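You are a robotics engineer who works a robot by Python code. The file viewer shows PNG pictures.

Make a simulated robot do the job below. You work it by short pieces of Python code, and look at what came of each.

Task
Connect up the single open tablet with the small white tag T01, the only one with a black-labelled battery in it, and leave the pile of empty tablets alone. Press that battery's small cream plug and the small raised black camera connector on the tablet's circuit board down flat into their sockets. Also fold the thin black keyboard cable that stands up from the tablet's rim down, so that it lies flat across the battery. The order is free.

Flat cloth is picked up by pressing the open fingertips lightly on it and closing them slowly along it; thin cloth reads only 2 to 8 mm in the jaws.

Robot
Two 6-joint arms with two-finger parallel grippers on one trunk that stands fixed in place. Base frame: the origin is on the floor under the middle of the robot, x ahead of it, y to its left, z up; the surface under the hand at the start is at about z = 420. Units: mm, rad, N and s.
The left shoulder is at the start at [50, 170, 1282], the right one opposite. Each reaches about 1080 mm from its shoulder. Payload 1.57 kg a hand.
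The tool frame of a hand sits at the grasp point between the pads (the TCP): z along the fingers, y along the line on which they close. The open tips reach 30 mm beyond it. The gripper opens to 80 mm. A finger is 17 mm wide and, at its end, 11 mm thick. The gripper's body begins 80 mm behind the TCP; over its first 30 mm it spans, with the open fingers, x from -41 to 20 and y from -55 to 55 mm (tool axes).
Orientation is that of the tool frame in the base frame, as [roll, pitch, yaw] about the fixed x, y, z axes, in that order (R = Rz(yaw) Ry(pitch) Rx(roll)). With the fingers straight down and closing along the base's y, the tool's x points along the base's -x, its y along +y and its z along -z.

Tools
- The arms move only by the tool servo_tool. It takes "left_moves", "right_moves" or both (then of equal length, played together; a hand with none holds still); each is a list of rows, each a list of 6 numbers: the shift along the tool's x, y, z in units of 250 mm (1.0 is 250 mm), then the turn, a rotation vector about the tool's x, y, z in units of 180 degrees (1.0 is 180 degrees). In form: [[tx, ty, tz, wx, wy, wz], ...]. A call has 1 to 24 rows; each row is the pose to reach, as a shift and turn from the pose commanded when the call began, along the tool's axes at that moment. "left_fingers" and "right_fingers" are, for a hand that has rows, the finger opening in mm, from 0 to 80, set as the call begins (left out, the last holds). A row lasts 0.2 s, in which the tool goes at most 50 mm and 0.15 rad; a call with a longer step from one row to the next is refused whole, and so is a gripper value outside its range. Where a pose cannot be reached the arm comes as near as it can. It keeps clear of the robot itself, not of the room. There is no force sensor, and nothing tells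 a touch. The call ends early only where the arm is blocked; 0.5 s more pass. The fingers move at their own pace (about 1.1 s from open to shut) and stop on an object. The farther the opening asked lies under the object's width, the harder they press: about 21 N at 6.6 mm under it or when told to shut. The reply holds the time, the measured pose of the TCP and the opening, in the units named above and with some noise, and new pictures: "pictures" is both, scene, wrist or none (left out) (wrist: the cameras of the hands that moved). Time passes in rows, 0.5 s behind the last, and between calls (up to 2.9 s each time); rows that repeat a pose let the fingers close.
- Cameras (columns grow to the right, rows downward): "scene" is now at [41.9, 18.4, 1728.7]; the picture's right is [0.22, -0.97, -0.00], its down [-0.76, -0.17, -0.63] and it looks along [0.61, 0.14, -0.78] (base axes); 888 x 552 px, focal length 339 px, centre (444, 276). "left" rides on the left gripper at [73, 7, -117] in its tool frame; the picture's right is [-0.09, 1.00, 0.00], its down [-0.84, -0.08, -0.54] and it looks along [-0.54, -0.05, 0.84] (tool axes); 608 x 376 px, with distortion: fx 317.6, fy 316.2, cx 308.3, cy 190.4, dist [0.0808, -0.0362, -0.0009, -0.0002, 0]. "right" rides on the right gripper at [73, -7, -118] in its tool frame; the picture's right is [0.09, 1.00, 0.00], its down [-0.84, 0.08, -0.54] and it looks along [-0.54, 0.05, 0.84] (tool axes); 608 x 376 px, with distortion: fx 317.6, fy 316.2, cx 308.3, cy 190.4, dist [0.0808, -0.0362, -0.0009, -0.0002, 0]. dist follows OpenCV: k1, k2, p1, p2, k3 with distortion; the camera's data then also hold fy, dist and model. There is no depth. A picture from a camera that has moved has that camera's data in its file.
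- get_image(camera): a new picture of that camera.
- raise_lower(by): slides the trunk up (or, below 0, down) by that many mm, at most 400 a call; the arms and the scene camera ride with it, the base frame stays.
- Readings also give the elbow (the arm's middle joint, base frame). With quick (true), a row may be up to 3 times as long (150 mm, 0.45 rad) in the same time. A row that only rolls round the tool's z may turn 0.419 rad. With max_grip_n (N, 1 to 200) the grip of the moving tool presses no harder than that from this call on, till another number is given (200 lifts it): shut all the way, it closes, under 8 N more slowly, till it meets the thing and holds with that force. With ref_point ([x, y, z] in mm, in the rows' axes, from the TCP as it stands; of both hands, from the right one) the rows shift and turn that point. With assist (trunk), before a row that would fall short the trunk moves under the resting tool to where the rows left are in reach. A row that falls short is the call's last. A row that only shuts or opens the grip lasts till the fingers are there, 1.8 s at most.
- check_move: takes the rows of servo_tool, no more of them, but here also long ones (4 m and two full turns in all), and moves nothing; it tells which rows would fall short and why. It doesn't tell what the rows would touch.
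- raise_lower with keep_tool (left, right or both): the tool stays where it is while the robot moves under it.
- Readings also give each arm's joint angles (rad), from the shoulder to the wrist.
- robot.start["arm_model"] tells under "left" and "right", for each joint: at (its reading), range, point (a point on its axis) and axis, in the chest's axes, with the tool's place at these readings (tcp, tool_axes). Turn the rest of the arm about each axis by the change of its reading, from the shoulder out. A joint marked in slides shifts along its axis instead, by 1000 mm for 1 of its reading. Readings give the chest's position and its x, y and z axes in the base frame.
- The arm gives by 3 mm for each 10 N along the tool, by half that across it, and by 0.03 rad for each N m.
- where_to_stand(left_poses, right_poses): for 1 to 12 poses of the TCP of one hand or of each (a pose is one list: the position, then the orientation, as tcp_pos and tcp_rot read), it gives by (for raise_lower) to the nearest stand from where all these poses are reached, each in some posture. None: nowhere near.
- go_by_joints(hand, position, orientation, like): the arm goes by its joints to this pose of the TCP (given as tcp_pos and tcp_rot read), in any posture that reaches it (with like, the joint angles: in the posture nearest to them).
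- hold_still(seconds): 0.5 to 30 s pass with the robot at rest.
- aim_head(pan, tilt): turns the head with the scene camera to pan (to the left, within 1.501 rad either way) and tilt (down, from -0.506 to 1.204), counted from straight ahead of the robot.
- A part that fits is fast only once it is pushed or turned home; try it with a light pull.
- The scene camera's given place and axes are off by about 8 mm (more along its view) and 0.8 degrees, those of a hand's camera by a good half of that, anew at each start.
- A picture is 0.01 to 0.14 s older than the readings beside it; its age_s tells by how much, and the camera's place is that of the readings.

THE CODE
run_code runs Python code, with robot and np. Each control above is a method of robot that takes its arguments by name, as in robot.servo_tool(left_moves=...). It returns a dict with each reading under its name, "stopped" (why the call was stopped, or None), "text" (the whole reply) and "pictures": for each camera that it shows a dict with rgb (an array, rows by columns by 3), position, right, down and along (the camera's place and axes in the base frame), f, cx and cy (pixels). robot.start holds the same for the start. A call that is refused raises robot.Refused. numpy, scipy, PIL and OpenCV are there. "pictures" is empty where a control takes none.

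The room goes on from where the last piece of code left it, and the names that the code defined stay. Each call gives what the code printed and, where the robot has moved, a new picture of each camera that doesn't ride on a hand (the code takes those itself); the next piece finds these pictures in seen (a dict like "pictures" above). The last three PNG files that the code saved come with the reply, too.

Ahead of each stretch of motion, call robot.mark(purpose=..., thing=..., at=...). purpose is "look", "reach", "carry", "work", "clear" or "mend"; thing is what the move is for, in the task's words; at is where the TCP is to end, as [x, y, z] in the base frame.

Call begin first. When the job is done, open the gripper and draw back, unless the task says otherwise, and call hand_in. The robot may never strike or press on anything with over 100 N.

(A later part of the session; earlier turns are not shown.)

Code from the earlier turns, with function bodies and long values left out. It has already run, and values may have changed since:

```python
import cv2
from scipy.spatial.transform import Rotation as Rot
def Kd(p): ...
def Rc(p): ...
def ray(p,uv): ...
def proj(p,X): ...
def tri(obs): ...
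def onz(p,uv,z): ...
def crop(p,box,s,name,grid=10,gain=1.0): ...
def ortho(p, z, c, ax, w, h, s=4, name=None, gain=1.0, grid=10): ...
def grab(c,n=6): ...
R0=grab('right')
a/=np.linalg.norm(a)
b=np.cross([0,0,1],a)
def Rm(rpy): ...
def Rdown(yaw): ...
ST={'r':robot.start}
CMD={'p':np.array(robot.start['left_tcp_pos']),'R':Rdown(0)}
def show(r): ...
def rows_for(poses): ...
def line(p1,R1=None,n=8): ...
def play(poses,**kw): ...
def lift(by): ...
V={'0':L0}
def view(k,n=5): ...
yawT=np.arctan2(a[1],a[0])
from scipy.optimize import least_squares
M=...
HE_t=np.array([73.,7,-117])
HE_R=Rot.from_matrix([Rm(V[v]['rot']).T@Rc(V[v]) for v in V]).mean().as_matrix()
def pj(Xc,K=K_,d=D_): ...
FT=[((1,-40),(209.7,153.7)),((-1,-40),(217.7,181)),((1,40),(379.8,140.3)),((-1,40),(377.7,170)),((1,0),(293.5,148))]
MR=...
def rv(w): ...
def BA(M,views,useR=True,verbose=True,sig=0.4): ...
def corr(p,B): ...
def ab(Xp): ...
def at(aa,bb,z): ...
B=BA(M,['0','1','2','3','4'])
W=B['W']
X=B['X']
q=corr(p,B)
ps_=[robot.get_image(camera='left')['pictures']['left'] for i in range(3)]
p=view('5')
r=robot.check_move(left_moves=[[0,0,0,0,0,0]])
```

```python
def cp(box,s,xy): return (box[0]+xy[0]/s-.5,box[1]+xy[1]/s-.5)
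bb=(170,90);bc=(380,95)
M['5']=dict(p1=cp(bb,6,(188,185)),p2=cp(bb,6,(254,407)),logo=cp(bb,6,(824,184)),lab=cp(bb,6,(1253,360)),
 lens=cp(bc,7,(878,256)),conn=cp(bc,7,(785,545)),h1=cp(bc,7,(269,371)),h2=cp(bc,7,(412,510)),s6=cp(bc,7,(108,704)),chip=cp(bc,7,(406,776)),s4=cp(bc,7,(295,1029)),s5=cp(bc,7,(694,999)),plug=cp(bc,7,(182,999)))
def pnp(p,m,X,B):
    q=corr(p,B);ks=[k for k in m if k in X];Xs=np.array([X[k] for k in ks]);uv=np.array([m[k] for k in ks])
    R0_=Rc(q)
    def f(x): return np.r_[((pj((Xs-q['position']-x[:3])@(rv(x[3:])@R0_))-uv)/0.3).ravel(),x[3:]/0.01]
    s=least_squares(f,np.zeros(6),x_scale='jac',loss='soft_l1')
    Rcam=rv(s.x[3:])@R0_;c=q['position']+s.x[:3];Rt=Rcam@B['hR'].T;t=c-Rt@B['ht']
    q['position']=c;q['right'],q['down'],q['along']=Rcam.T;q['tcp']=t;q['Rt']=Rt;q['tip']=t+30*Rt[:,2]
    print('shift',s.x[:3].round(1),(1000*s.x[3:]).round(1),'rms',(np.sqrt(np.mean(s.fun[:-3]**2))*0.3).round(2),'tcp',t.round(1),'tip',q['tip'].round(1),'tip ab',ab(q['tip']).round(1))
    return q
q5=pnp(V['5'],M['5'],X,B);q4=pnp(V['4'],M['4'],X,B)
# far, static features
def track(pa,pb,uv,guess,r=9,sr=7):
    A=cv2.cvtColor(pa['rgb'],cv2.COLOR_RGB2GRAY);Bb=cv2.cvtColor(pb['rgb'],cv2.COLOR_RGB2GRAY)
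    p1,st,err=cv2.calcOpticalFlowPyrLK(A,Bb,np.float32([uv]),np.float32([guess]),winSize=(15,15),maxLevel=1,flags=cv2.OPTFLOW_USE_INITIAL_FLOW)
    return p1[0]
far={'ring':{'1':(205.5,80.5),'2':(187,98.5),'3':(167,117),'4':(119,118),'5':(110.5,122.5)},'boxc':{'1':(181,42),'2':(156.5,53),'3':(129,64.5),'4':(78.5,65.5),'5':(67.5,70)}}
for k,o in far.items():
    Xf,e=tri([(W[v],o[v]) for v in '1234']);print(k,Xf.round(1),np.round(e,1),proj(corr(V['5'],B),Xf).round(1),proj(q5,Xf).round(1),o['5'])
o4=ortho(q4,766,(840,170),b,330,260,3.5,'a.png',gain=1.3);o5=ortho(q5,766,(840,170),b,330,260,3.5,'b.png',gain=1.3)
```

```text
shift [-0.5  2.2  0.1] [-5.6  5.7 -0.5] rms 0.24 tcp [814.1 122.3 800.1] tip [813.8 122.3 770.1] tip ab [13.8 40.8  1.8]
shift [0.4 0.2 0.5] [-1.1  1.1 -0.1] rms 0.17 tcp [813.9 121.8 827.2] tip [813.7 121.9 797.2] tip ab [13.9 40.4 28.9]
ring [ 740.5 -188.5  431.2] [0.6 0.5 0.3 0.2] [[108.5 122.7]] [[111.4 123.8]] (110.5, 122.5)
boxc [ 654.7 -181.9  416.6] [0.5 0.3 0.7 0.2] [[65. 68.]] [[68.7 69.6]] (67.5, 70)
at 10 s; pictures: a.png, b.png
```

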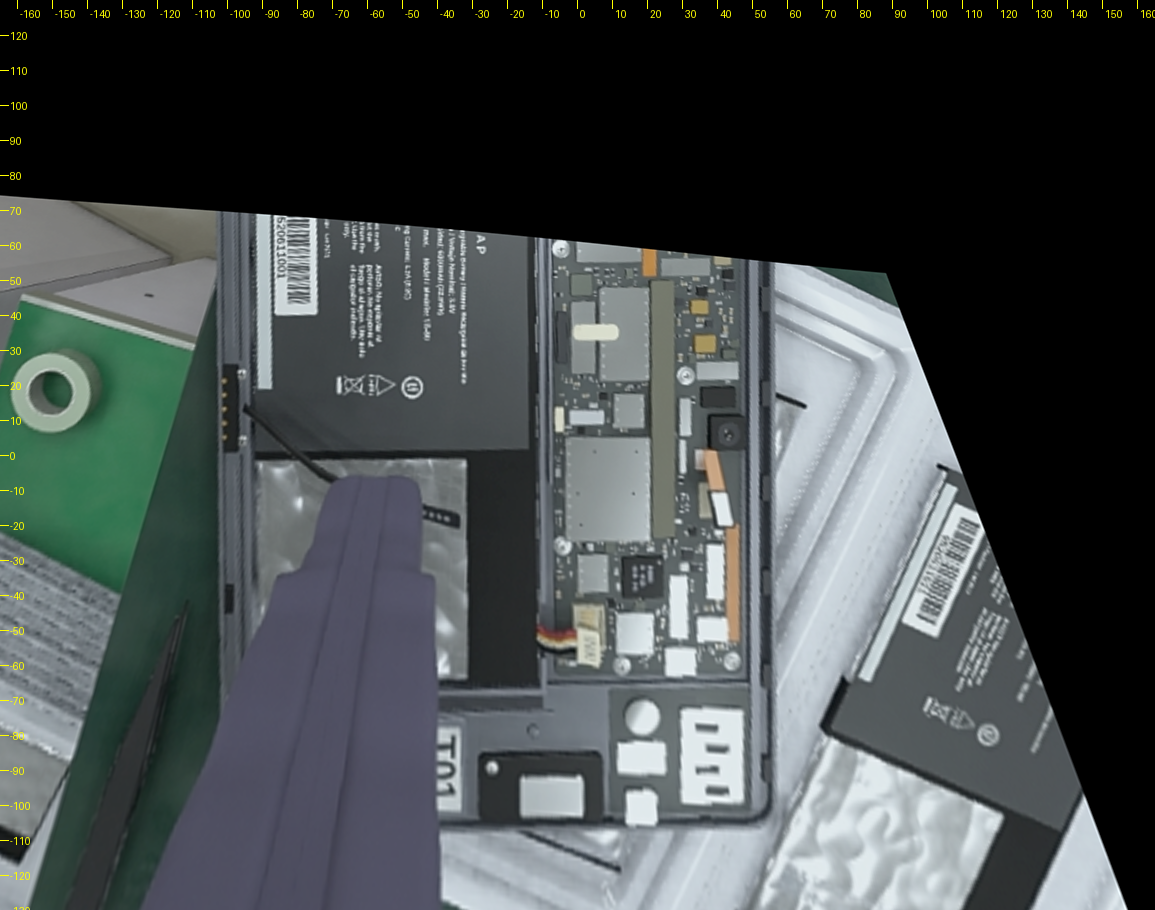

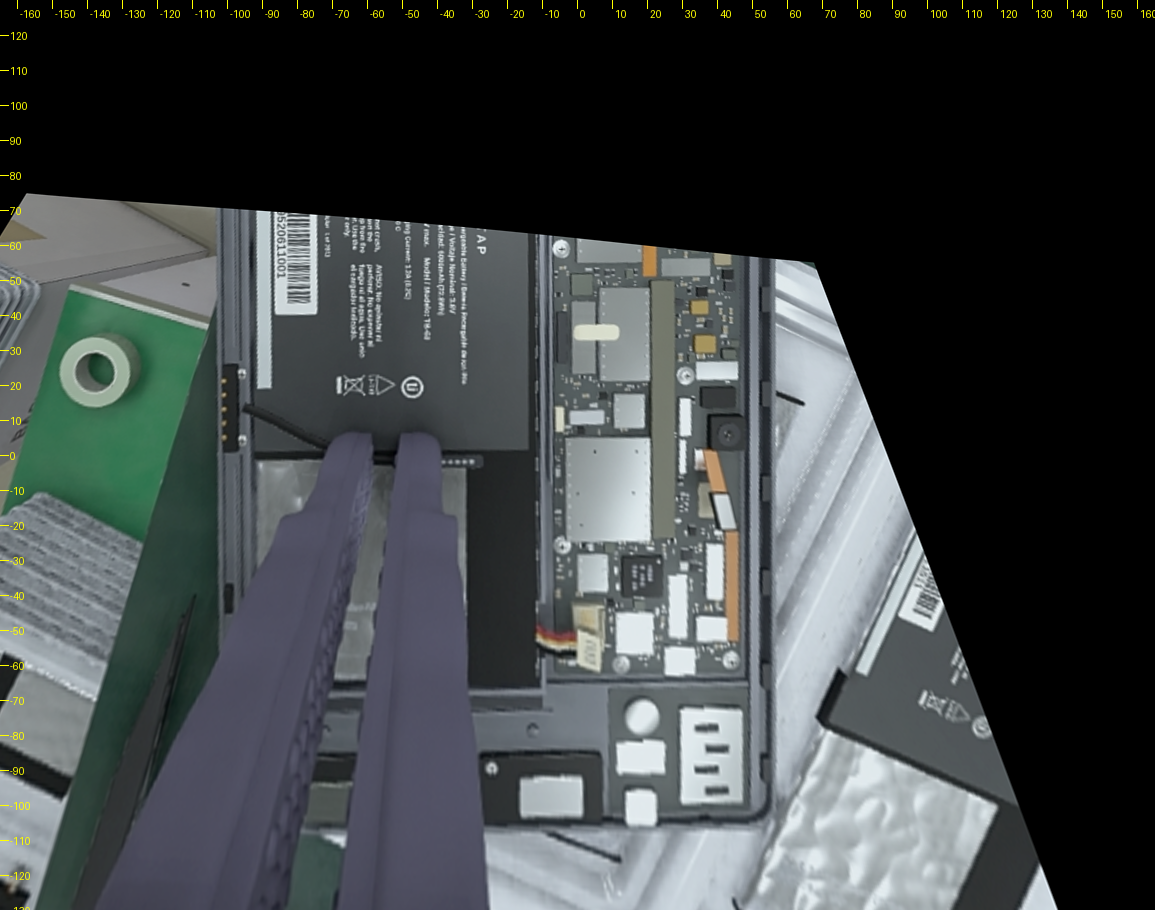

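```python
CMD['p']=np.array(ST['r']['left_tcp_pos']);CMD['R']=Rm(ST['r']['left_tcp_rot'])
robot.mark(purpose='clear',thing='keyboard cable',at=[815.,121.,822.])
r=lift(22)
p=view('6');crop(p,(0,0,608,376),2,'a.png',grid=50)
crop(p,(170,80,400,220),6,'b.png',gain=1.5)
print(r['text'])
```

```text
t 10.9 stopped None tcp [815.7, 120.8, 821.0] [-3.141, -0.006, 2.642] w 0.0 chest [0.8, -0.3, 1040.9] q [-0.065, 0.0, 0.168, 0.199, -0.003, -1.574, -0.435]
6 cam [754.  161.2 937.8] [0. 0. 0.]
time: 10.9
left_tcp_pos: [815.7, 120.8, 821.0]
left_tcp_rot: [-3.141, -0.006, 2.642]
left_gripper_width: 0.0
left_joint angles: [-0.065, 0.0, 0.168, 0.199, -0.003, -1.574, -0.435]
left_elbow: [717.0, 124.7, 1044.2]
right_tcp_pos: [780.5, -218.7, 820.6]
right_tcp_rot: [-3.141, -0.003, 3.14]
right_gripper_width: 80.1
right_joint angles: [0.066, 0.0, 0.143, 0.188, 0.0, -1.573, -0.068]
right_elbow: [678.0, -212.5, 1043.8]
trunk travel left (down, up): [-547.0, 423.0]
chest position: [0.8, -0.3, 1040.9]
chest axes: [[1.0, 0.0, -0.001], [0.0, 1.0, 0.0001], [0.001, -0.0001, 1.0]]
head pan, tilt: [0.227, 0.892]
at 11 s; pictures: scene, a.png, b.png
```

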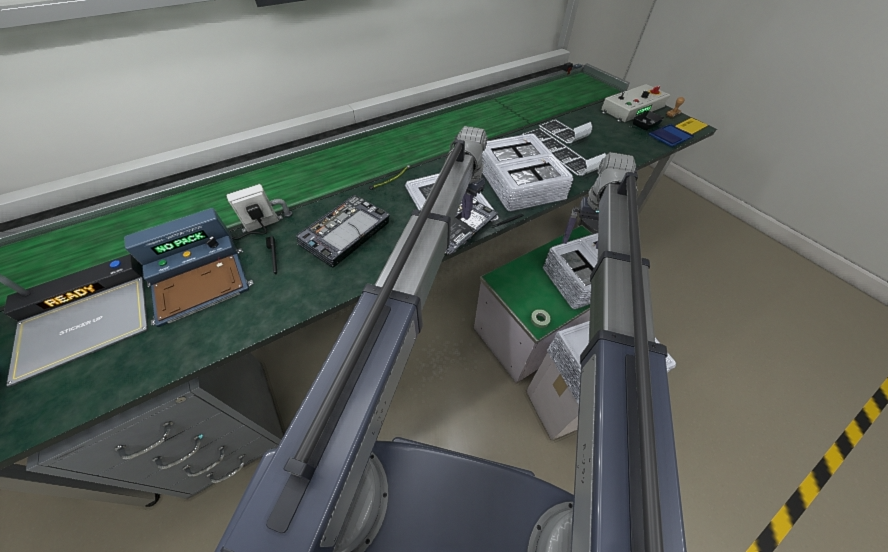

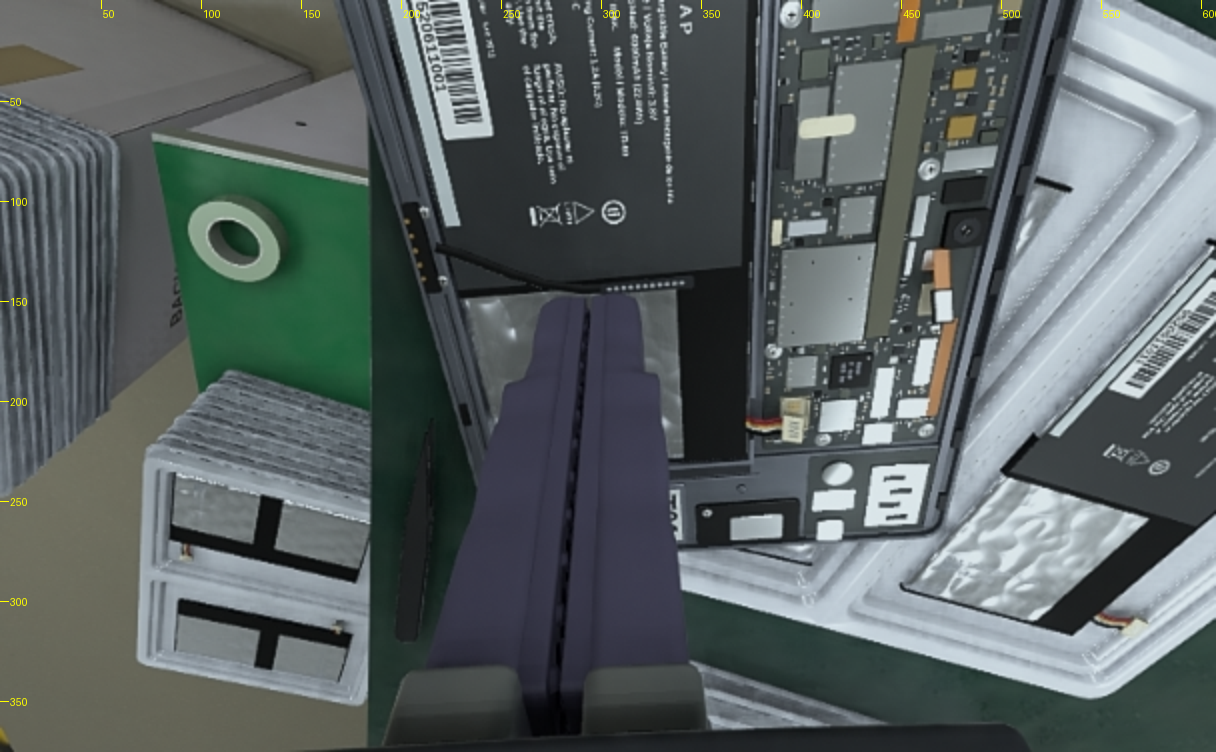

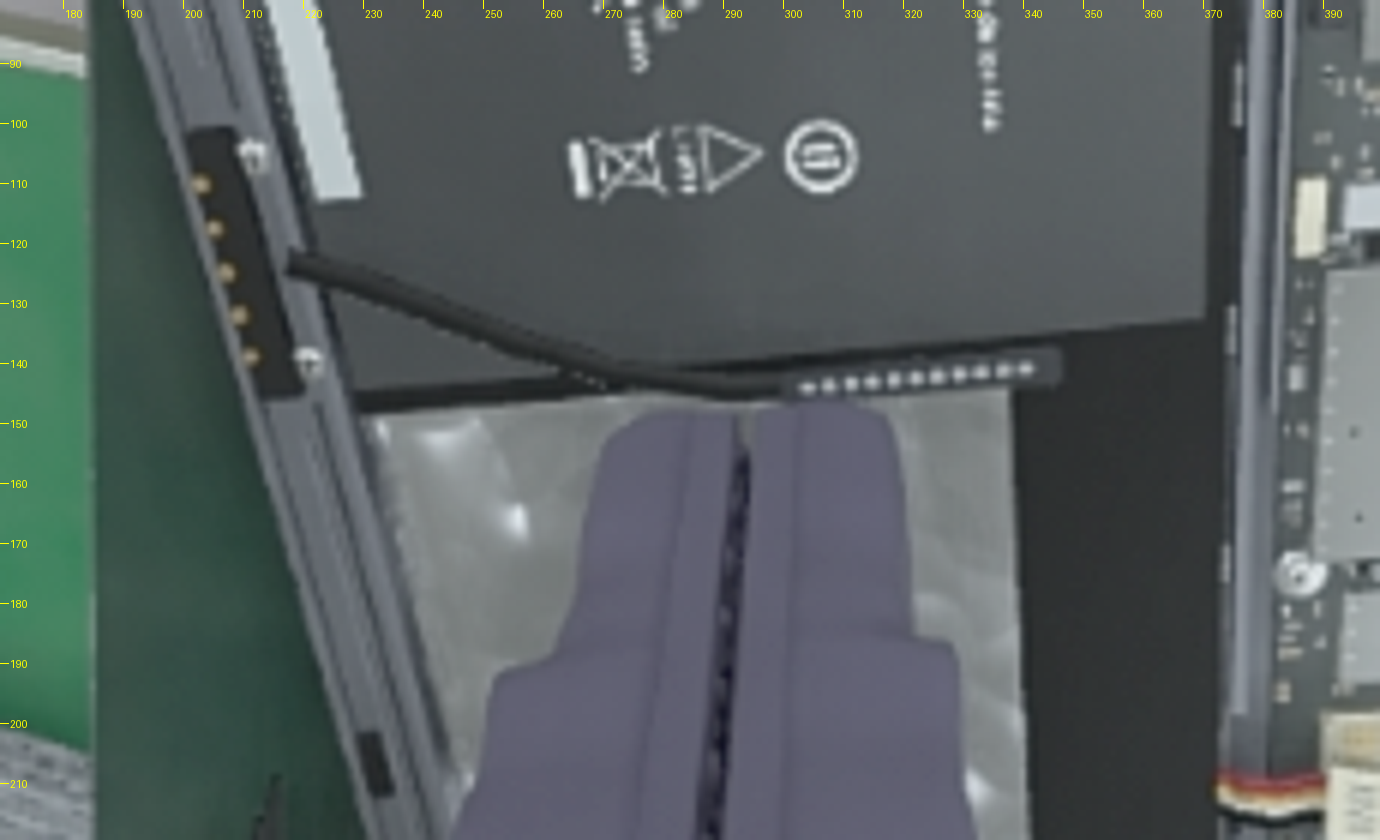

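```python
p=view('6')
def autotrack(src,dst,B,Xd,names=None,verbose=False,qd=None):
    # warp a patch of the source view through the level plane at each point, and match it in the new view
    qs=B['W'][src] if isinstance(src,str) else src;qd=corr(dst,B) if qd is None else qd;out={}
    gs=cv2.cvtColor(qs['rgb'],cv2.COLOR_RGB2GRAY).astype(np.float32);gd=cv2.cvtColor(dst['rgb'],cv2.COLOR_RGB2GRAY).astype(np.float32)
    for k in (names or Xd):
        Xk=Xd[k];ud=proj(qd,Xk)[0];us=proj(qs,Xk)[0];h=9;sr=9
        if not(h+sr+1<ud[0]<608-h-sr-1 and h+sr+1<ud[1]<376-h-sr-1 and 12<us[0]<596 and 12<us[1]<364): continue
        E=np.array([[1,0,0],[0,1,0.]]);Js=(proj(qs,Xk+E)-us).T;Jd=(proj(qd,Xk+E)-ud).T;A=Js@np.linalg.inv(Jd)
        up=4;g=np.arange(-h*up,h*up+1)/up;U,Vv=np.meshgrid(g,g)
        T=cv2.remap(gs,(us[0]+A[0,0]*U+A[0,1]*Vv).astype(np.float32),(us[1]+A[1,0]*U+A[1,1]*Vv).astype(np.float32),cv2.INTER_CUBIC)
        g=np.arange(-(h+sr)*up,(h+sr)*up+1)/up;U,Vv=np.meshgrid(g,g)
        I=cv2.remap(gd,(ud[0]+U).astype(np.float32),(ud[1]+Vv).astype(np.float32),cv2.INTER_CUBIC)
        c=cv2.matchTemplate(I,T,cv2.TM_CCOEFF_NORMED);j,i=np.unravel_index(c.argmax(),c.shape)
        d=np.array([i,j])/up-sr
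        if verbose: print(k,d,round(float(c.max()),2))
        if c.max()>0.8: out[k]=tuple(ud+d)
    return out
FIX=['chip','foil','foil2','h1','h2','lab','lens','logo','p1','p2','s3','s4','s5','s6','sA']
M['6']=autotrack('4',V['6'],B,X,FIX+['conn','plug'],True)
q6=pnp(V['6'],M['6'],X,B)
crop(V['6'],(440,95,510,185),13,'a.png',gain=1.4)
crop(V['5'],(460,110,530,200),13,'b.png',gain=1.4)
crop(V['6'],(250,125,350,205),12,'c.png',gain=1.5)
```

```text
6 cam [754.  161.2 937.8] [0. 0. 0.]
chip [-2.75  1.75] 0.94
foil [-2.25  1.75] 0.71
foil2 [-2.    1.25] 0.94
h1 [-2.75  2.25] 0.99
h2 [-2.75  2.  ] 0.97
lab [-2.75  2.25] 0.92
lens [-3.5  2.5] 0.89
logo [-2.25  2.25] 0.96
p1 [-1.75  2.  ] 0.98
p2 [-1.75  1.75] 0.98
s3 [-2.    1.25] 0.98
s4 [-2.5  1.5] 0.97
s5 [-2.75  1.5 ] 0.94
s6 [-2.5   1.75] 0.98
sA [-3.5  3. ] 0.98
conn [-3.25  2.  ] 0.99
plug [-3.    1.75] 0.96
shift [-0.2  1.6  0.4] [0.1 1.5 1.5] rms 0.12 tcp [814.6 122.3 821. ] tip [814.3 122.4 791. ] tip ab [14.2 41.2 22.7]
at 11 s; pictures: a.png, b.png, c.png
```

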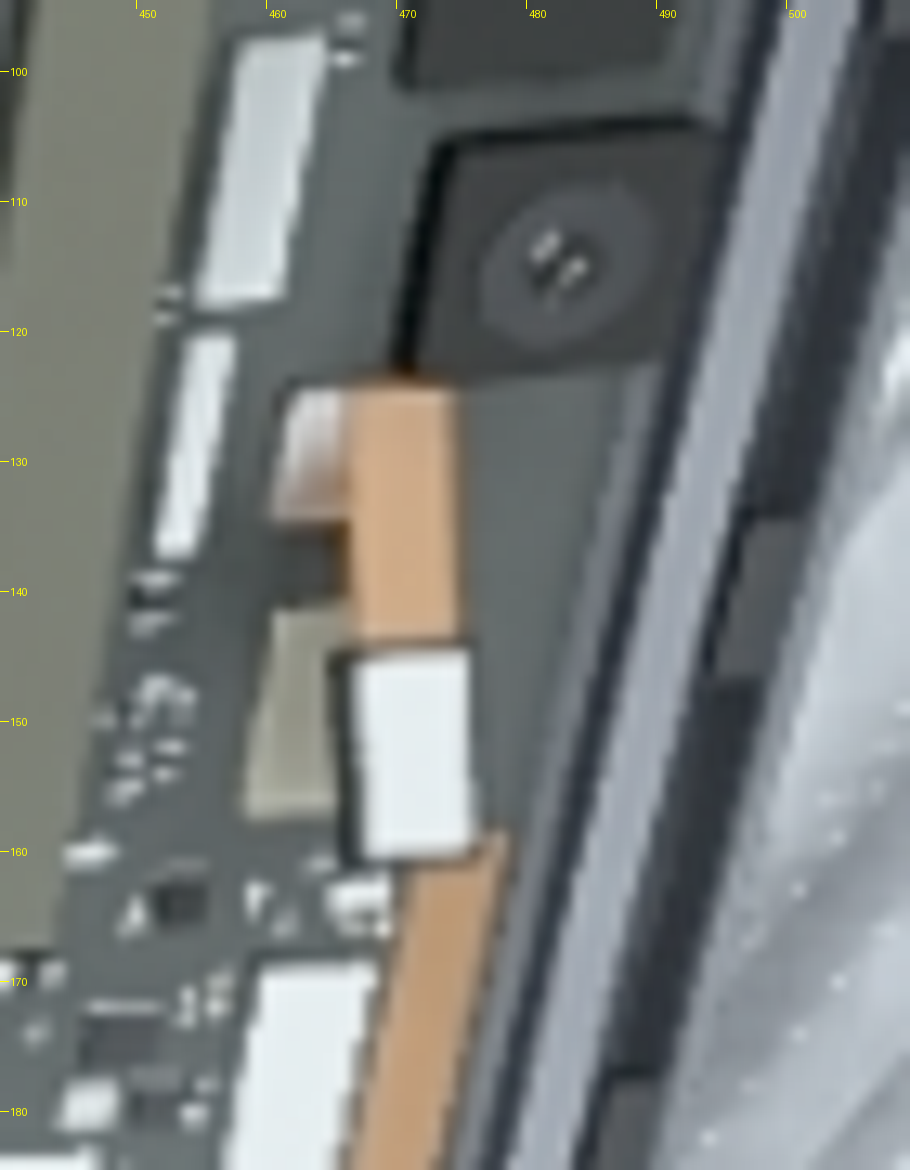

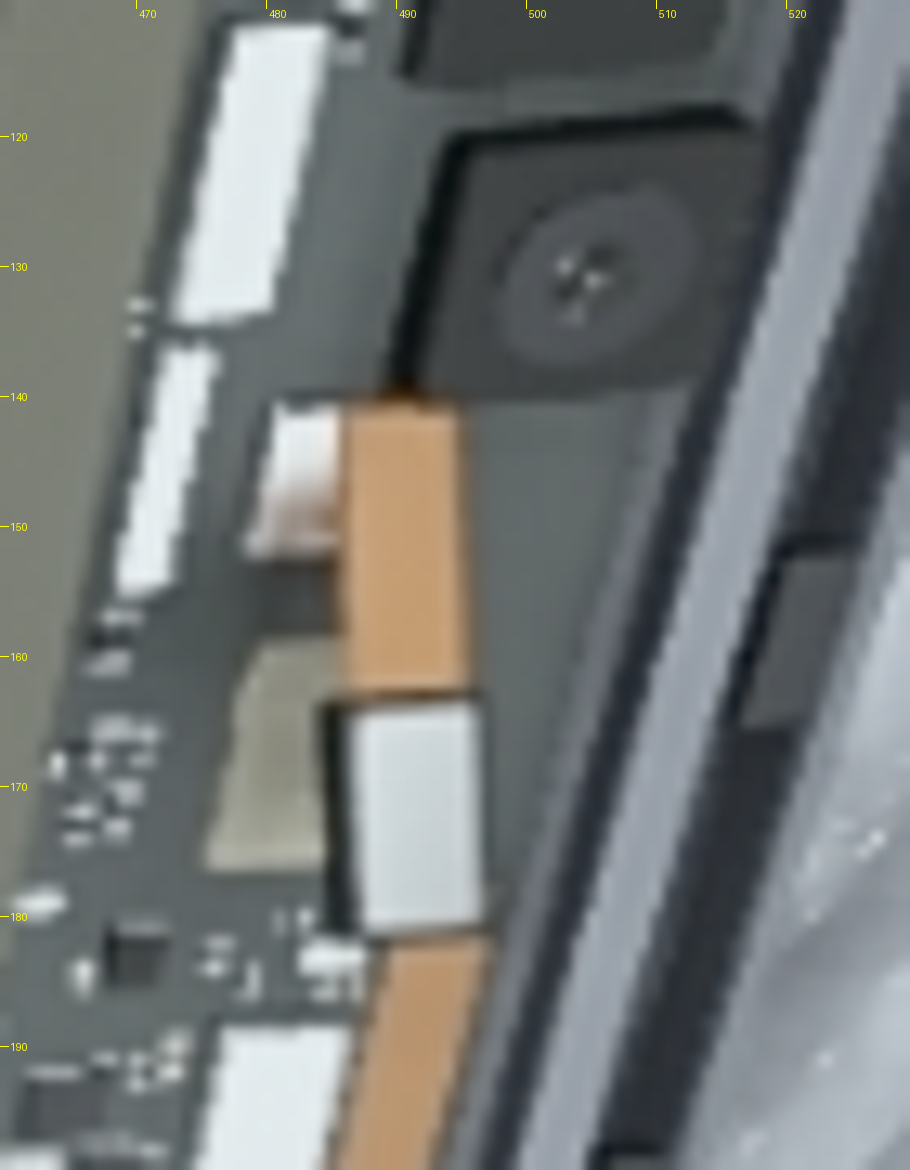

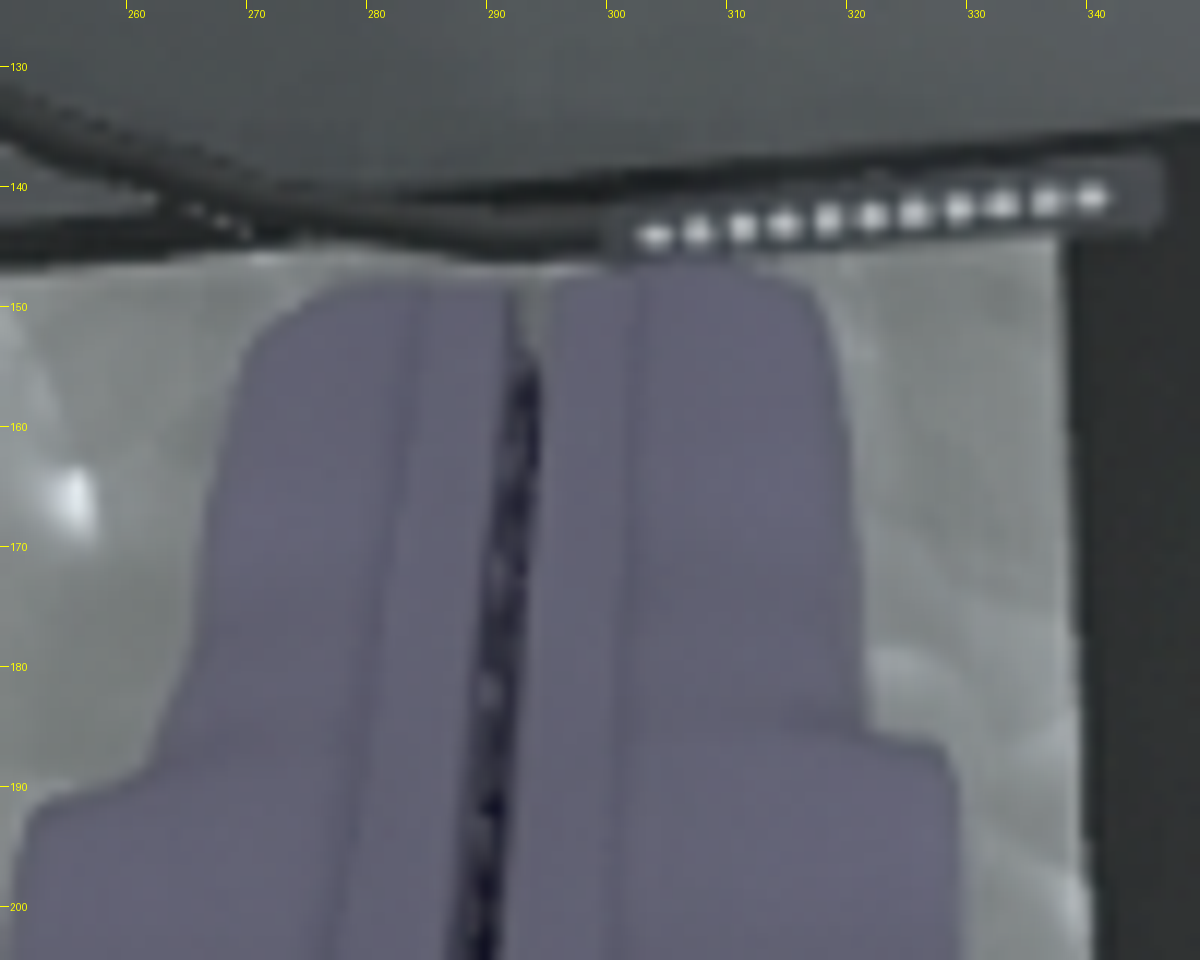

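```python
def addf(v,box,s,**kw):
    for k,xy in kw.items(): M[v][k]=cp(box,s,xy)
addf('2',(425,30),9,cNL=(765,495),cNR=(818,493),cFR=(819,587),cFL=(768,592),kNL=(718,487),kFL=(698,595),fL=(760,368),fR=(811,368),mod=(818,258),pNL=(258,937),pNR=(325,935),pFR=(316,1025),pFL=(247,1022),qNL=(243,884),qNR=(337,882))
addf('3',(460,90),6,kNL=(846,252),kFL=(816,350),pNL=(365,651),pNR=(435,657),pFR=(414,735),pFL=(342,724),qNL=(333,598),qNR=(425,596))
addf('4',(365,70),8,cNL=(793,570),cNR=(861,567),cFR=(863,687),cFL=(800,689),kNL=(745,537),kFL=(728,668),fL=(790,405),fR=(851,403),mod=(848,265),pNL=(208,1059),pNR=(288,1066),pFR=(285,1165),pFL=(203,1160),qNL=(197,990),qNR=(314,985))
addf('5',(460,110),13,cNL=(352,712),cNR=(476,701),cFR=(483,925),cFL=(366,935),kNL=(255,640),kFL=(205,870),fL=(342,403),fR=(460,402),mod=(468,150))
addf('5',(380,95),7,pNL=(145,947),pNR=(228,958),pFR=(219,1053),pFL=(137,1040),qNL=(133,878),qNR=(251,873))
addf('6',(440,95),13,cNL=(355,657),cNR=(468,650),cFR=(473,853),cFL=(364,858),kNL=(275,612),kFL=(245,818),fL=(348,385),fR=(455,385),mod=(455,150))
SOFT={'5'}   # views taken in contact: the hand may be deflected
def BA(M,views,verbose=True,sig=0.4,contact=True):
    names=sorted({k for v in views for k in M[v]})
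    names=[k for k in names if sum(k in M[v] for v in views)>=2]
    X0=np.array([tri([(corr(V[v],B),M[v][k]) for v in views if k in M[v]])[0] for k in names])
    nv=len(views);idx={k:i for i,k in enumerate(names)};tp={};n0=14
    for v in views:
        p=V[v];Rt=Rot.from_matrix([Rm(p['rot']),Rc(p)@HE_R.T]).mean().as_matrix()
        tp[v]=(0.5*(p['tcp']+p['position']-Rt@HE_t),Rt)
    KS={v:[k for k in M[v] if k in idx] for v in views};UV={v:np.array([M[v][k] for k in KS[v]]) for v in views}
    def unpack(x):
        ht=HE_t+x[:3];hR=HE_R@rv(x[3:6]);cams={}
        for i,v in enumerate(views):
            e=x[n0+6*i:n0+6+6*i];t=tp[v][0]+e[:3];Rt=rv(e[3:])@tp[v][1]
            cams[v]=(t+Rt@ht,Rt@hR,t,Rt)
        return ht,hR,cams,x[n0+6*nv:].reshape(-1,3)
    def res(x):
        ht,hR,cams,X=unpack(x);o=[x[:3]/3.5,x[3:6]/0.006,[x[6]/0.7],x[7:10]/3.5,x[10:13]/0.006,[(x[13]-1)/0.7]]
        for i,v in enumerate(views):
            e=x[n0+6*i:n0+6+6*i];o+=[e[:3]/(2 if v in SOFT else 0.8),e[3:]/(0.01 if v in SOFT else 0.0012)]
            sg=np.array([3*sig if k in('ctip','croot') else sig for k in KS[v]])[:,None]
            o.append(((pj((X[[idx[k] for k in KS[v]]]-cams[v][0])@cams[v][1])-UV[v])/sg).ravel())
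        for (s,y),uv in FT: o.append((pj((np.array([(8.5+x[6])*s,y+np.sign(y)*x[13],30])-ht)@hR)[0]-uv)/0.7)
        ks=[k for k in MR if k in idx]
        o.append(((pj((X[[idx[k] for k in ks]]-R0['position']-x[7:10])@(Rc(R0)@rv(x[10:13])))-np.array([MR[k] for k in ks]))/0.7).ravel())
        if contact:
            tipz=(cams['5'][2]+30*cams['5'][3][:,2])[2];o.append([(tipz-0.5*(X[idx['logo']][2]+X[idx['foil']][2])-0.8)/0.5])
        return np.concatenate(o)
    x0=np.r_[np.zeros(n0+6*nv),X0.ravel()]
    s=least_squares(res,x0,x_scale='jac',loss='soft_l1',f_scale=2,max_nfev=40)
    ht,hR,cams,X=unpack(s.x);C=np.linalg.inv(s.jac.T@s.jac);sd=np.sqrt(np.diag(C))
    if verbose:
        print('cost',s.cost,len(s.fun)-len(x0),'he',s.x[:3].round(1),np.degrees(s.x[3:6]).round(2),'w',s.x[[6,13]].round(2),'sd',sd[:3].round(1),np.degrees(sd[3:6]).round(2),'right',s.x[7:10].round(1),np.degrees(s.x[10:13]).round(2))
        for i,v in enumerate(views): print(v,cams[v][2].round(1),s.x[n0+6*i:n0+3+6*i].round(1),(s.x[n0+3+6*i:n0+6+6*i]*1000).round(1))
        for k in names: print(k,np.r_[ab(X[idx[k]])[:2],X[idx[k]][2]].round(1),sd[n0+6*nv+3*idx[k]:][:3].round(1))
    W={}
    for v in views:
        q=dict(V[v]);q['position']=cams[v][0];q['right'],q['down'],q['along']=cams[v][1].T;q['tcp']=cams[v][2];q['Rt']=cams[v][3];q['tip']=q['tcp']+30*q['Rt'][:,2];W[v]=q
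    return dict(ht=ht,hR=hR,W=W,X={k:X[idx[k]] for k in names},x=s.x)
B=BA(M,list('0123456'));W=B['W'];X=B['X']
crop(V['5'],(370,205,430,255),18,'a.png',gain=1.1)
crop(V['3'],(485,175,545,225),18,'b.png',gain=1.1)
```

```text
cost 45.678292750346955 288 he [0.3 6.2 5.8] [-0.01  0.07 -0.34] w [-0.51  1.19] sd [0.6 0.5 0.8] [0.16 0.17 0.16] right [ 2.4 -2.6 -0.3] [-0.19 -0.29  0.11]
0 [ 793.2  170.3 1060.8] [ 0.1 -0.3 -0.4] [-0.  -0.1 -0.5]
1 [ 774.9   56.6 1060.6] [0.  0.5 0.3] [ 0.2 -0.   1.2]
2 [774.4  56.4 929.8] [-0.2 -0.8 -0.1] [-0.2  0.1 -0.2]
3 [774.2  56.  826.7] [-0.3 -0.  -0.2] [ 0.1  0.  -0.5]
4 [814.1 121.3 826.9] [ 0.5 -0.5  0.2] [ 0.1 -0.2 -0.6]
5 [814.3 121.9 799.8] [-0.9  1.1 -0.2] [-7.5  3.5 -0.7]
6 [814.7 121.9 820.8] [-0.1  1.2  0.1] [-0.2  0.1  0.8]
cFL [ 28.3 131.2 778.4] [1.1 0.7 1.5]
cFR [ 28.5 135.4 778.3] [1.1 0.7 1.5]
cNL [ 20.8 130.7 775.2] [1.1 0.7 1.6]
cNR [ 21.4 135.6 774.1] [1.1 0.8 1.6]
chip [ 48.7 114.4 767.8] [0.8 0.7 1. ]
conn [ 24.9 133.4 776.2] [0.9 0.7 1.2]
croot [-8.000e-01  6.000e-01  7.705e+02] [0.7 0.6 1.3]
ctip [ 15.3  12.3 836.5] [0.7 0.6 1.1]
fL [ 11.7 131.5 768.4] [1.2 0.8 1.8]
fR [ 11.9 135.5 768.7] [1.2 0.8 1.7]
foil [ 14.1  63.7 769. ] [0.6 0.6 0.9]
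foil2 [ 77.8  64.1 768.3] [0.9 0.7 1.1]
h1 [ 12.3 100.4 768.9] [0.7 0.6 1. ]
h2 [ 24.1 111.5 769.1] [0.7 0.7 1. ]
kFL [ 31.9 131.1 767.5] [0.8 0.7 1.1]
kNL [ 22.8 131.7 765.7] [0.8 0.7 1.1]
lab [ 11.2  81.5 769.5] [0.7 0.6 1. ]
lens [  6.3 137.4 771.2] [0.9 0.7 1.4]
logo [ -6.5  48.1 769.3] [0.6 0.5 0.8]
mod [  2.7 134.3 767.3] [1.2 0.8 1.9]
p1 [-1.070e+01 -4.000e-01  7.699e+02] [0.6 0.5 1. ]
p2 [ 8.300e+00 -3.000e-01  7.699e+02] [0.6 0.5 1. ]
pFL [ 67.3  93.5 775.8] [0.8 0.6 1.1]
pFR [ 67.4  99.4 777.6] [0.9 0.7 1.1]
pNL [ 58.3  93.7 775.1] [0.8 0.6 1.1]
pNR [ 58.4  99.4 776.7] [0.8 0.6 1. ]
plug [ 63.3  96.8 775.7] [0.8 0.6 1. ]
qNL [ 56.4  94.1 768.2] [0.8 0.6 1.1]
qNR [ 57.3 103.6 767.4] [0.9 0.7 1.1]
s1 [ 1.144e+02 -2.000e-01  7.692e+02] [0.8 0.7 1.2]
s2 [102.8  42.7 769.8] [0.8 0.7 1.1]
s3 [102.2  70.8 769.6] [0.8 0.7 1. ]
s4 [ 75.4 108.9 766.8] [0.8 0.7 1. ]
s5 [ 74.  140.7 766.9] [0.9 0.8 1.1]
s6 [ 40.3  91.6 766.9] [0.7 0.6 1. ]
s7 [ 93.5   6.8 768.1] [0.8 0.7 1.2]
sA [ -9.1 127.1 767.4] [0.9 0.8 1.6]
at 11 s; pictures: a.png, b.png
```

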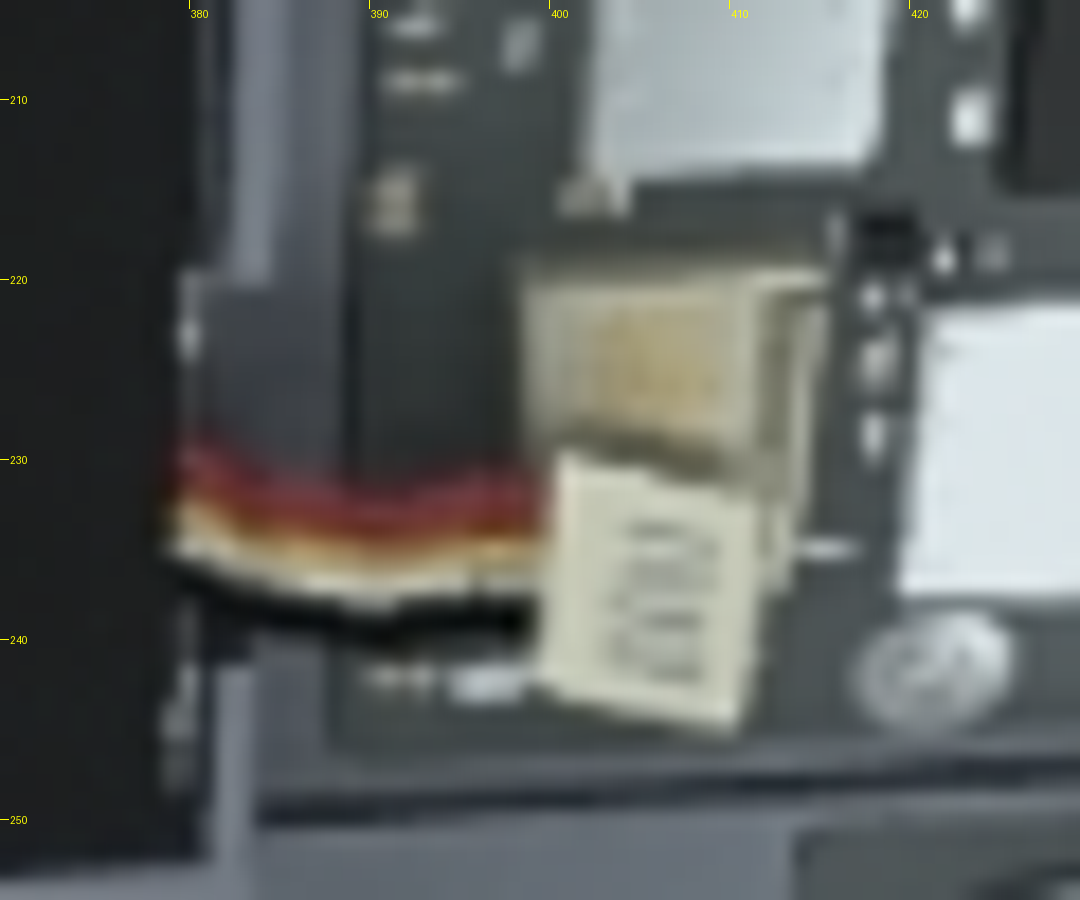

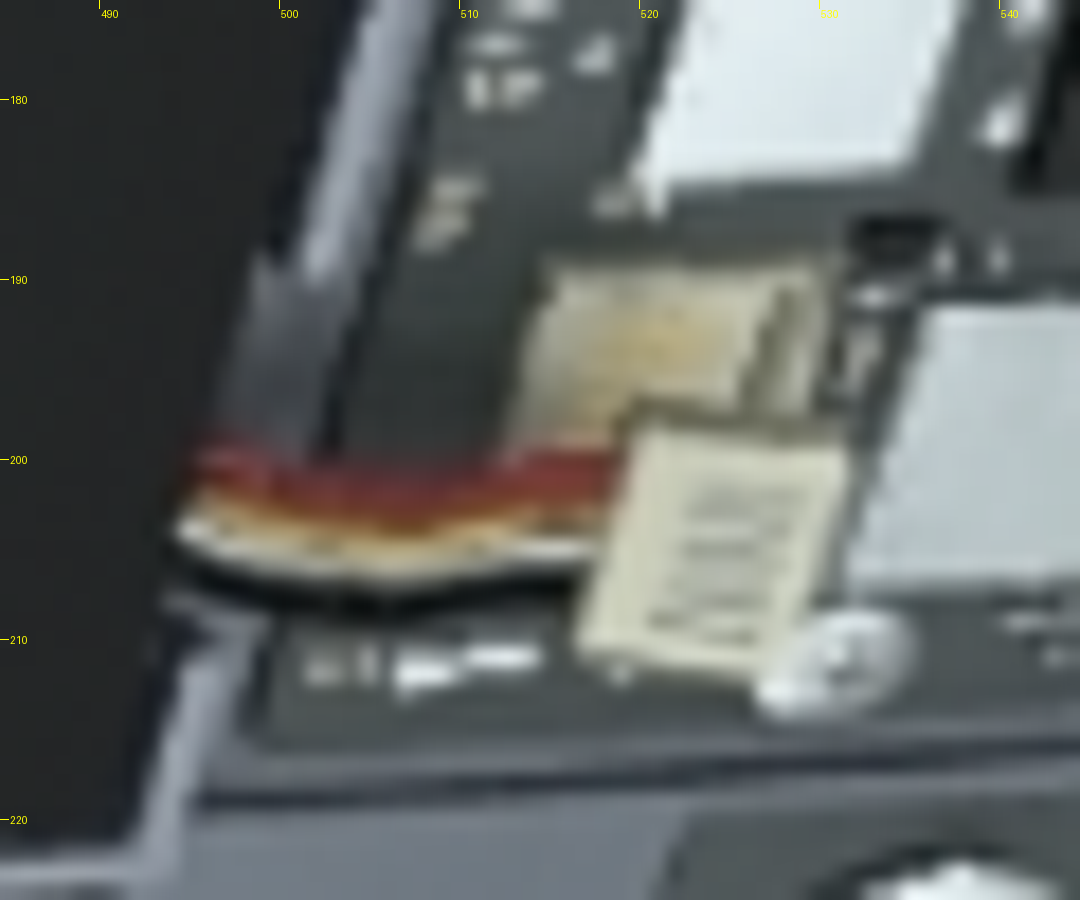

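```python
def Rtilt(tb,ta=0.):   # tool z leaning toward +b by tb, toward +a by ta (degrees)
    return rv(a*np.radians(tb))@rv(-b*np.radians(ta))@Rdown(yawT)
print(Rtilt(6)[:,2]@b)
LW=220.
def path_to(pt_tool,aa,bb,R1,n=8):
    # bring the tool point pt_tool over (aa,bb); the wrist keeps its height
    R0_=CMD['R'];w0=CMD['p']-LW*R0_[:,2];pt=np.array(pt_tool,float)
    s0=CMD['p']+R0_@pt;s1=at(aa,bb,0);w=Rot.from_matrix(R0_.T@R1).as_rotvec();out=[]
    for i in range(1,n+1):
        s=i/n;s=s*s*(3-2*s);R=R0_@rv(s*w);p=s0+s*(s1-s0)-R@pt;p[2]=w0[2]+LW*R[2,2];out.append((p,R))
    return out
CMD['p']=W['6']['tcp'].copy();CMD['R']=W['6']['Rt'].copy()
PT=[0,-7,30]
ps=path_to(PT,62.7,98.5,Rtilt(6),7)
print(ps[-1][0],ps[-1][0]+ps[-1][1]@PT)
ck=robot.check_move(left_moves=rows_for(ps))['text'];print(ck)
if 'every row' in ck:
    robot.mark(purpose='reach',thing="battery's cream plug",at=[float(x) for x in ps[-1][0]])
    r=play(ps,left_fingers=0)
    p=view('7');crop(p,(0,0,608,376),2,'a.png',grid=50)
    M['7']=autotrack('6',p,B,X,FIX+['conn','plug'],True)
    q7=pnp(p,M['7'],X,B);pp=q7['tcp']+q7['Rt']@PT;print('press point',ab(pp),pp[2])
    crop(p,(240,30,400,190),7,'b.png',gain=1.3)
```

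```text
0.10452846326765347
[886.07129663 153.10501605 821.96897776] [884.24892935 149.74113164 791.40162165]
every row is in reach
t 12.7 stopped None tcp [887.5, 153.1, 821.3] [3.04, 0.003, 2.643] w 0.0 chest [0.8, -0.2, 1040.9] q [-0.044, 0.0, 0.197, 0.229, -0.091, -1.524, -0.452]
7 cam [818.4 183.1 938.6] [0. 0. 0.]
chip [0.   0.25] 0.92
foil [-1.  -0.5] 0.95
foil2 [-0.25  0.25] 0.97
h1 [-4.   -0.75] 0.48
h2 [0.75 0.  ] 0.63
lab [0.5  0.75] 0.83
lens [2.25 1.75] 0.69
p2 [0.75 0.75] 0.94
s3 [0.  0.5] 0.77
s4 [-1.25 -9.  ] 0.59
s5 [0.  0.5] 0.67
s6 [-0.5  0. ] 0.82
conn [0.5 0.5] 0.85
plug [ 0.25 -9.  ] 0.41
shift [ 0.3  1.2 -0.3] [-6.   1.9 -1.5] rms 0.47 tcp [886.3 153.1 821.3] tip [887.8 155.6 791.5] tip ab [ 63.  105.4  23.2]
press point [63.02143848 98.39050249 22.48147235] 790.7814723462673
at 13 s; pictures: scene, a.png, b.png
```

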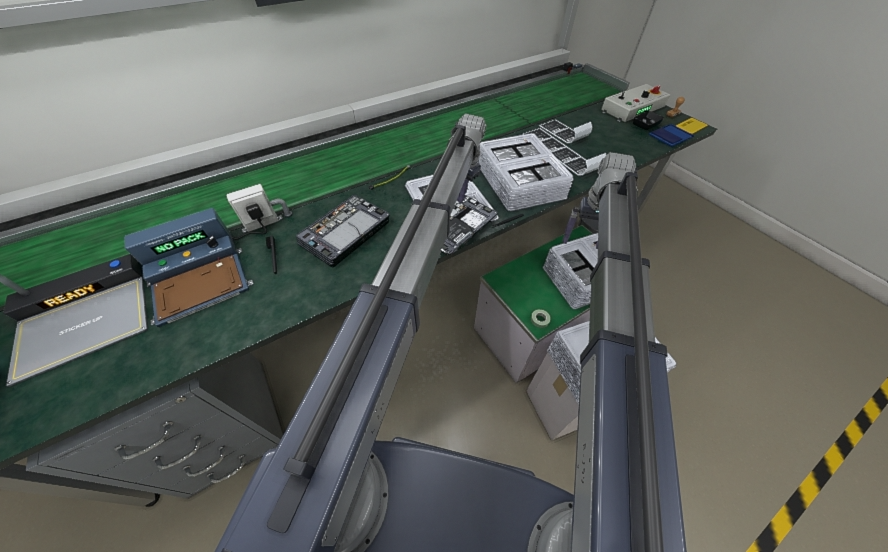

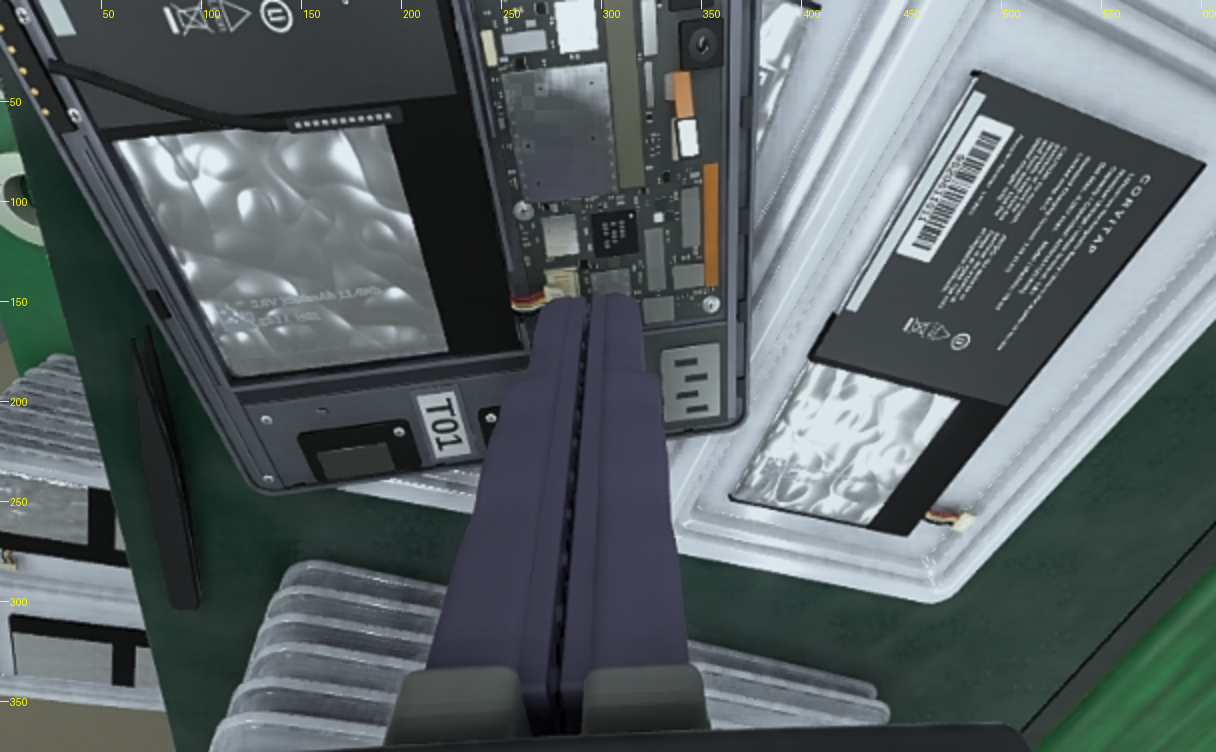

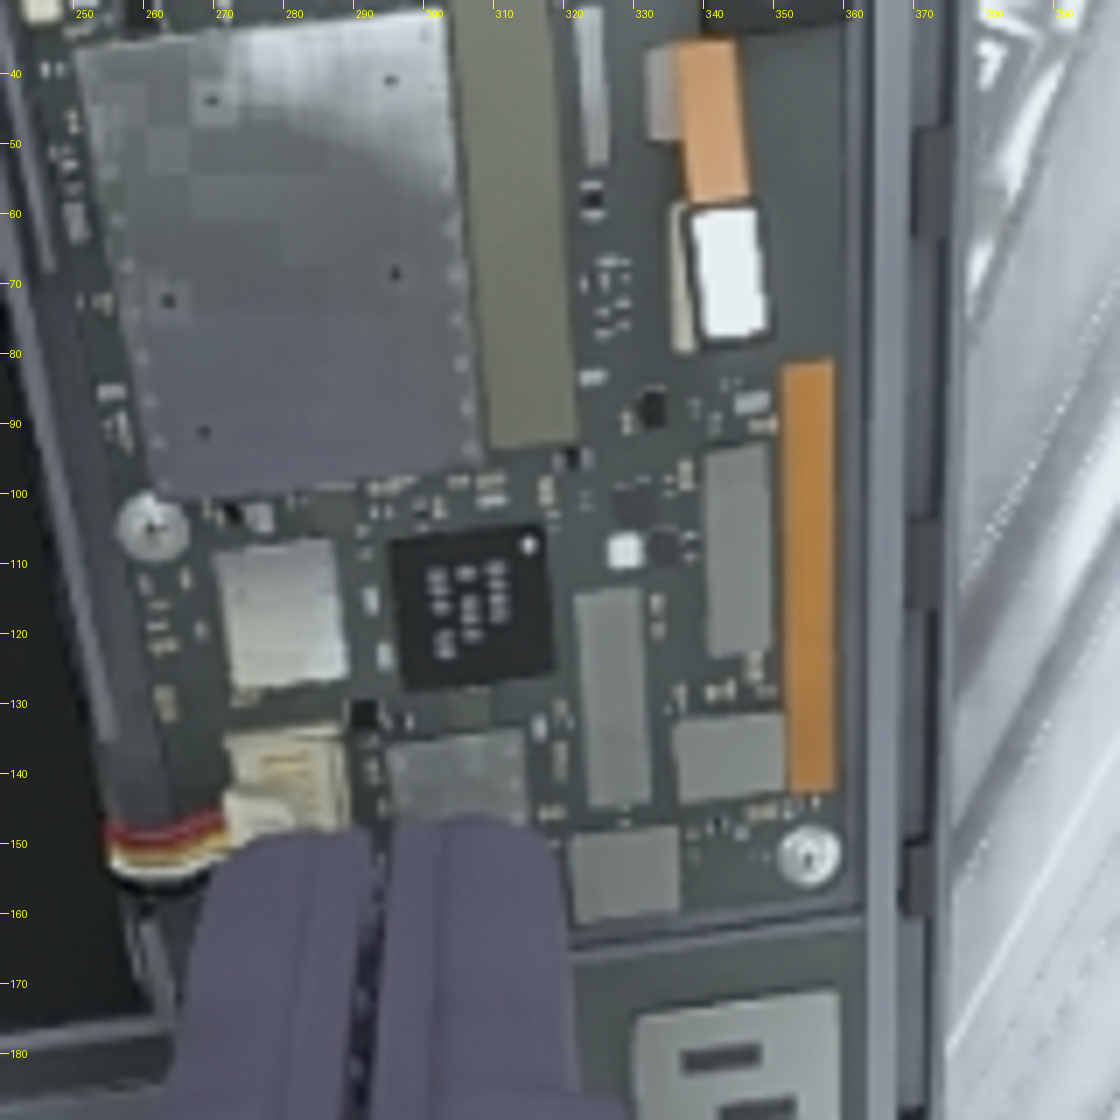

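```python
M['7']={k:M['7'][k] for k in ['foil2','lab','p2']}
addf('7',(240,30),7,h1=(212,100),h2=(395,273),s6=(153,528),chip=(472,608),s5=(809,857),cNL=(692,211),cNR=(755,207),cFR=(768,331),cFL=(703,338),conn=(729.5,272),kNL=(672,204),kFL=(675,353),fL=(672,43),fR=(735,39),qNL=(226,735),qNR=(347,725),pNL=(224,792))
M['7'].update(autotrack('3',V['7'],B,X,['s1','s2','s7','s3'],True))
B=BA(M,list('01234567'));W=B['W'];X=B['X']
pp=W['7']['tcp']+W['7']['Rt']@PT;print('press point',ab(pp),pp[2])
crop(V['7'],(310,0,390,90),12,'a.png',gain=1.8)
crop(V['7'],(0,10,230,90),6,'b.png',gain=1.5)
```

```text
s1 [0.25 0.5 ] 0.88
s2 [0.5  0.25] 0.84
s7 [-0.25  0.  ] 0.93
s3 [0.25 0.25] 0.66
cost 51.9073871356554 334 he [0.3 6.2 5.8] [-0.02  0.07 -0.34] w [-0.51  1.19] sd [0.6 0.5 0.8] [0.15 0.15 0.15] right [ 2.4 -2.6 -0.5] [-0.21 -0.28  0.1 ]
0 [ 793.2  170.3 1060.8] [ 0.1 -0.3 -0.3] [-0.1 -0.1 -0.5]
1 [ 774.9   56.6 1060.7] [-0.   0.5  0.3] [ 0.2 -0.   1.2]
2 [774.5  56.4 929.8] [-0.1 -0.8 -0.1] [-0.2  0.1 -0.2]
3 [774.2  56.  826.8] [-0.3 -0.  -0.1] [ 0.2  0.1 -0.4]
4 [814.2 121.3 826.9] [ 0.6 -0.4  0.2] [ 0.  -0.3 -0.5]
5 [814.4 121.9 799.8] [-0.8  1.1 -0.2] [-8.   2.8 -0.5]
6 [814.8 121.9 820.7] [-0.1  1.2  0.1] [-0.2 -0.   0.9]
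7 [886.2 152.7 821.4] [-0.1 -0.  -0.1] [ 0.   0.1 -0.3]
cFL [ 28.4 131.2 778.4] [0.7 0.6 1. ]
cFR [ 28.7 135.6 778. ] [0.7 0.6 1. ]
cNL [ 21.3 131.3 774.2] [0.7 0.6 1. ]
cNR [ 21.5 135.7 774. ] [0.7 0.6 1. ]
chip [ 48.9 114.5 767.7] [0.6 0.6 0.9]
conn [ 25.  133.5 776. ] [0.7 0.6 1. ]
croot [-8.000e-01  6.000e-01  7.704e+02] [0.6 0.6 1.3]
ctip [ 15.4  12.3 836.4] [0.7 0.5 1.1]
fL [ 11.8 131.5 768.4] [0.7 0.6 1. ]
fR [ 12.1 135.6 768.4] [0.7 0.6 1. ]
foil [ 14.1  63.8 768.9] [0.6 0.5 0.8]
foil2 [ 77.6  64.  768.7] [0.6 0.5 0.9]
h1 [ 12.2 100.4 769. ] [0.6 0.5 0.9]
h2 [ 24.  111.3 769.4] [0.6 0.5 0.9]
kFL [ 31.9 131.  767.7] [0.7 0.6 0.9]
kNL [ 22.5 131.4 766.2] [0.7 0.6 1. ]
lab [ 11.4  81.6 769.3] [0.6 0.5 0.9]
lens [  6.4 137.5 771.1] [0.9 0.6 1.3]
logo [ -6.5  48.2 769.3] [0.5 0.5 0.8]
mod [  2.8 134.3 767.2] [1.1 0.7 1.8]
p1 [-1.060e+01 -3.000e-01  7.697e+02] [0.5 0.5 1. ]
p2 [ 8.500e+00 -3.000e-01  7.696e+02] [0.5 0.5 0.9]
pFL [ 67.3  93.5 775.8] [0.8 0.5 1. ]
pFR [ 67.5  99.5 777.5] [0.8 0.5 1. ]
pNL [ 58.5  93.8 774.9] [0.6 0.5 0.9]
pNR [ 58.4  99.5 776.7] [0.8 0.5 1. ]
plug [ 63.3  96.9 775.7] [0.7 0.5 1. ]
qNL [ 56.7  94.3 767.9] [0.6 0.5 0.9]
qNR [ 57.5 103.7 767.2] [0.7 0.5 0.9]
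s1 [ 1.145e+02 -2.000e-01  7.692e+02] [0.7 0.6 1. ]
s2 [103.   42.8 769.6] [0.6 0.6 0.9]
s3 [102.3  70.8 769.6] [0.7 0.6 1. ]
s4 [ 75.4 108.9 766.8] [0.7 0.6 1. ]
s5 [ 74.2 140.7 766.9] [0.7 0.6 1. ]
s6 [ 40.3  91.5 767. ] [0.6 0.5 0.9]
s7 [ 93.3   6.8 768.3] [0.6 0.6 0.9]
sA [ -9.  127.1 767.3] [0.8 0.7 1.6]
press point [63.08143312 98.15289335 22.58123708] 790.8812370845371
at 13 s; pictures: a.png, b.png
```

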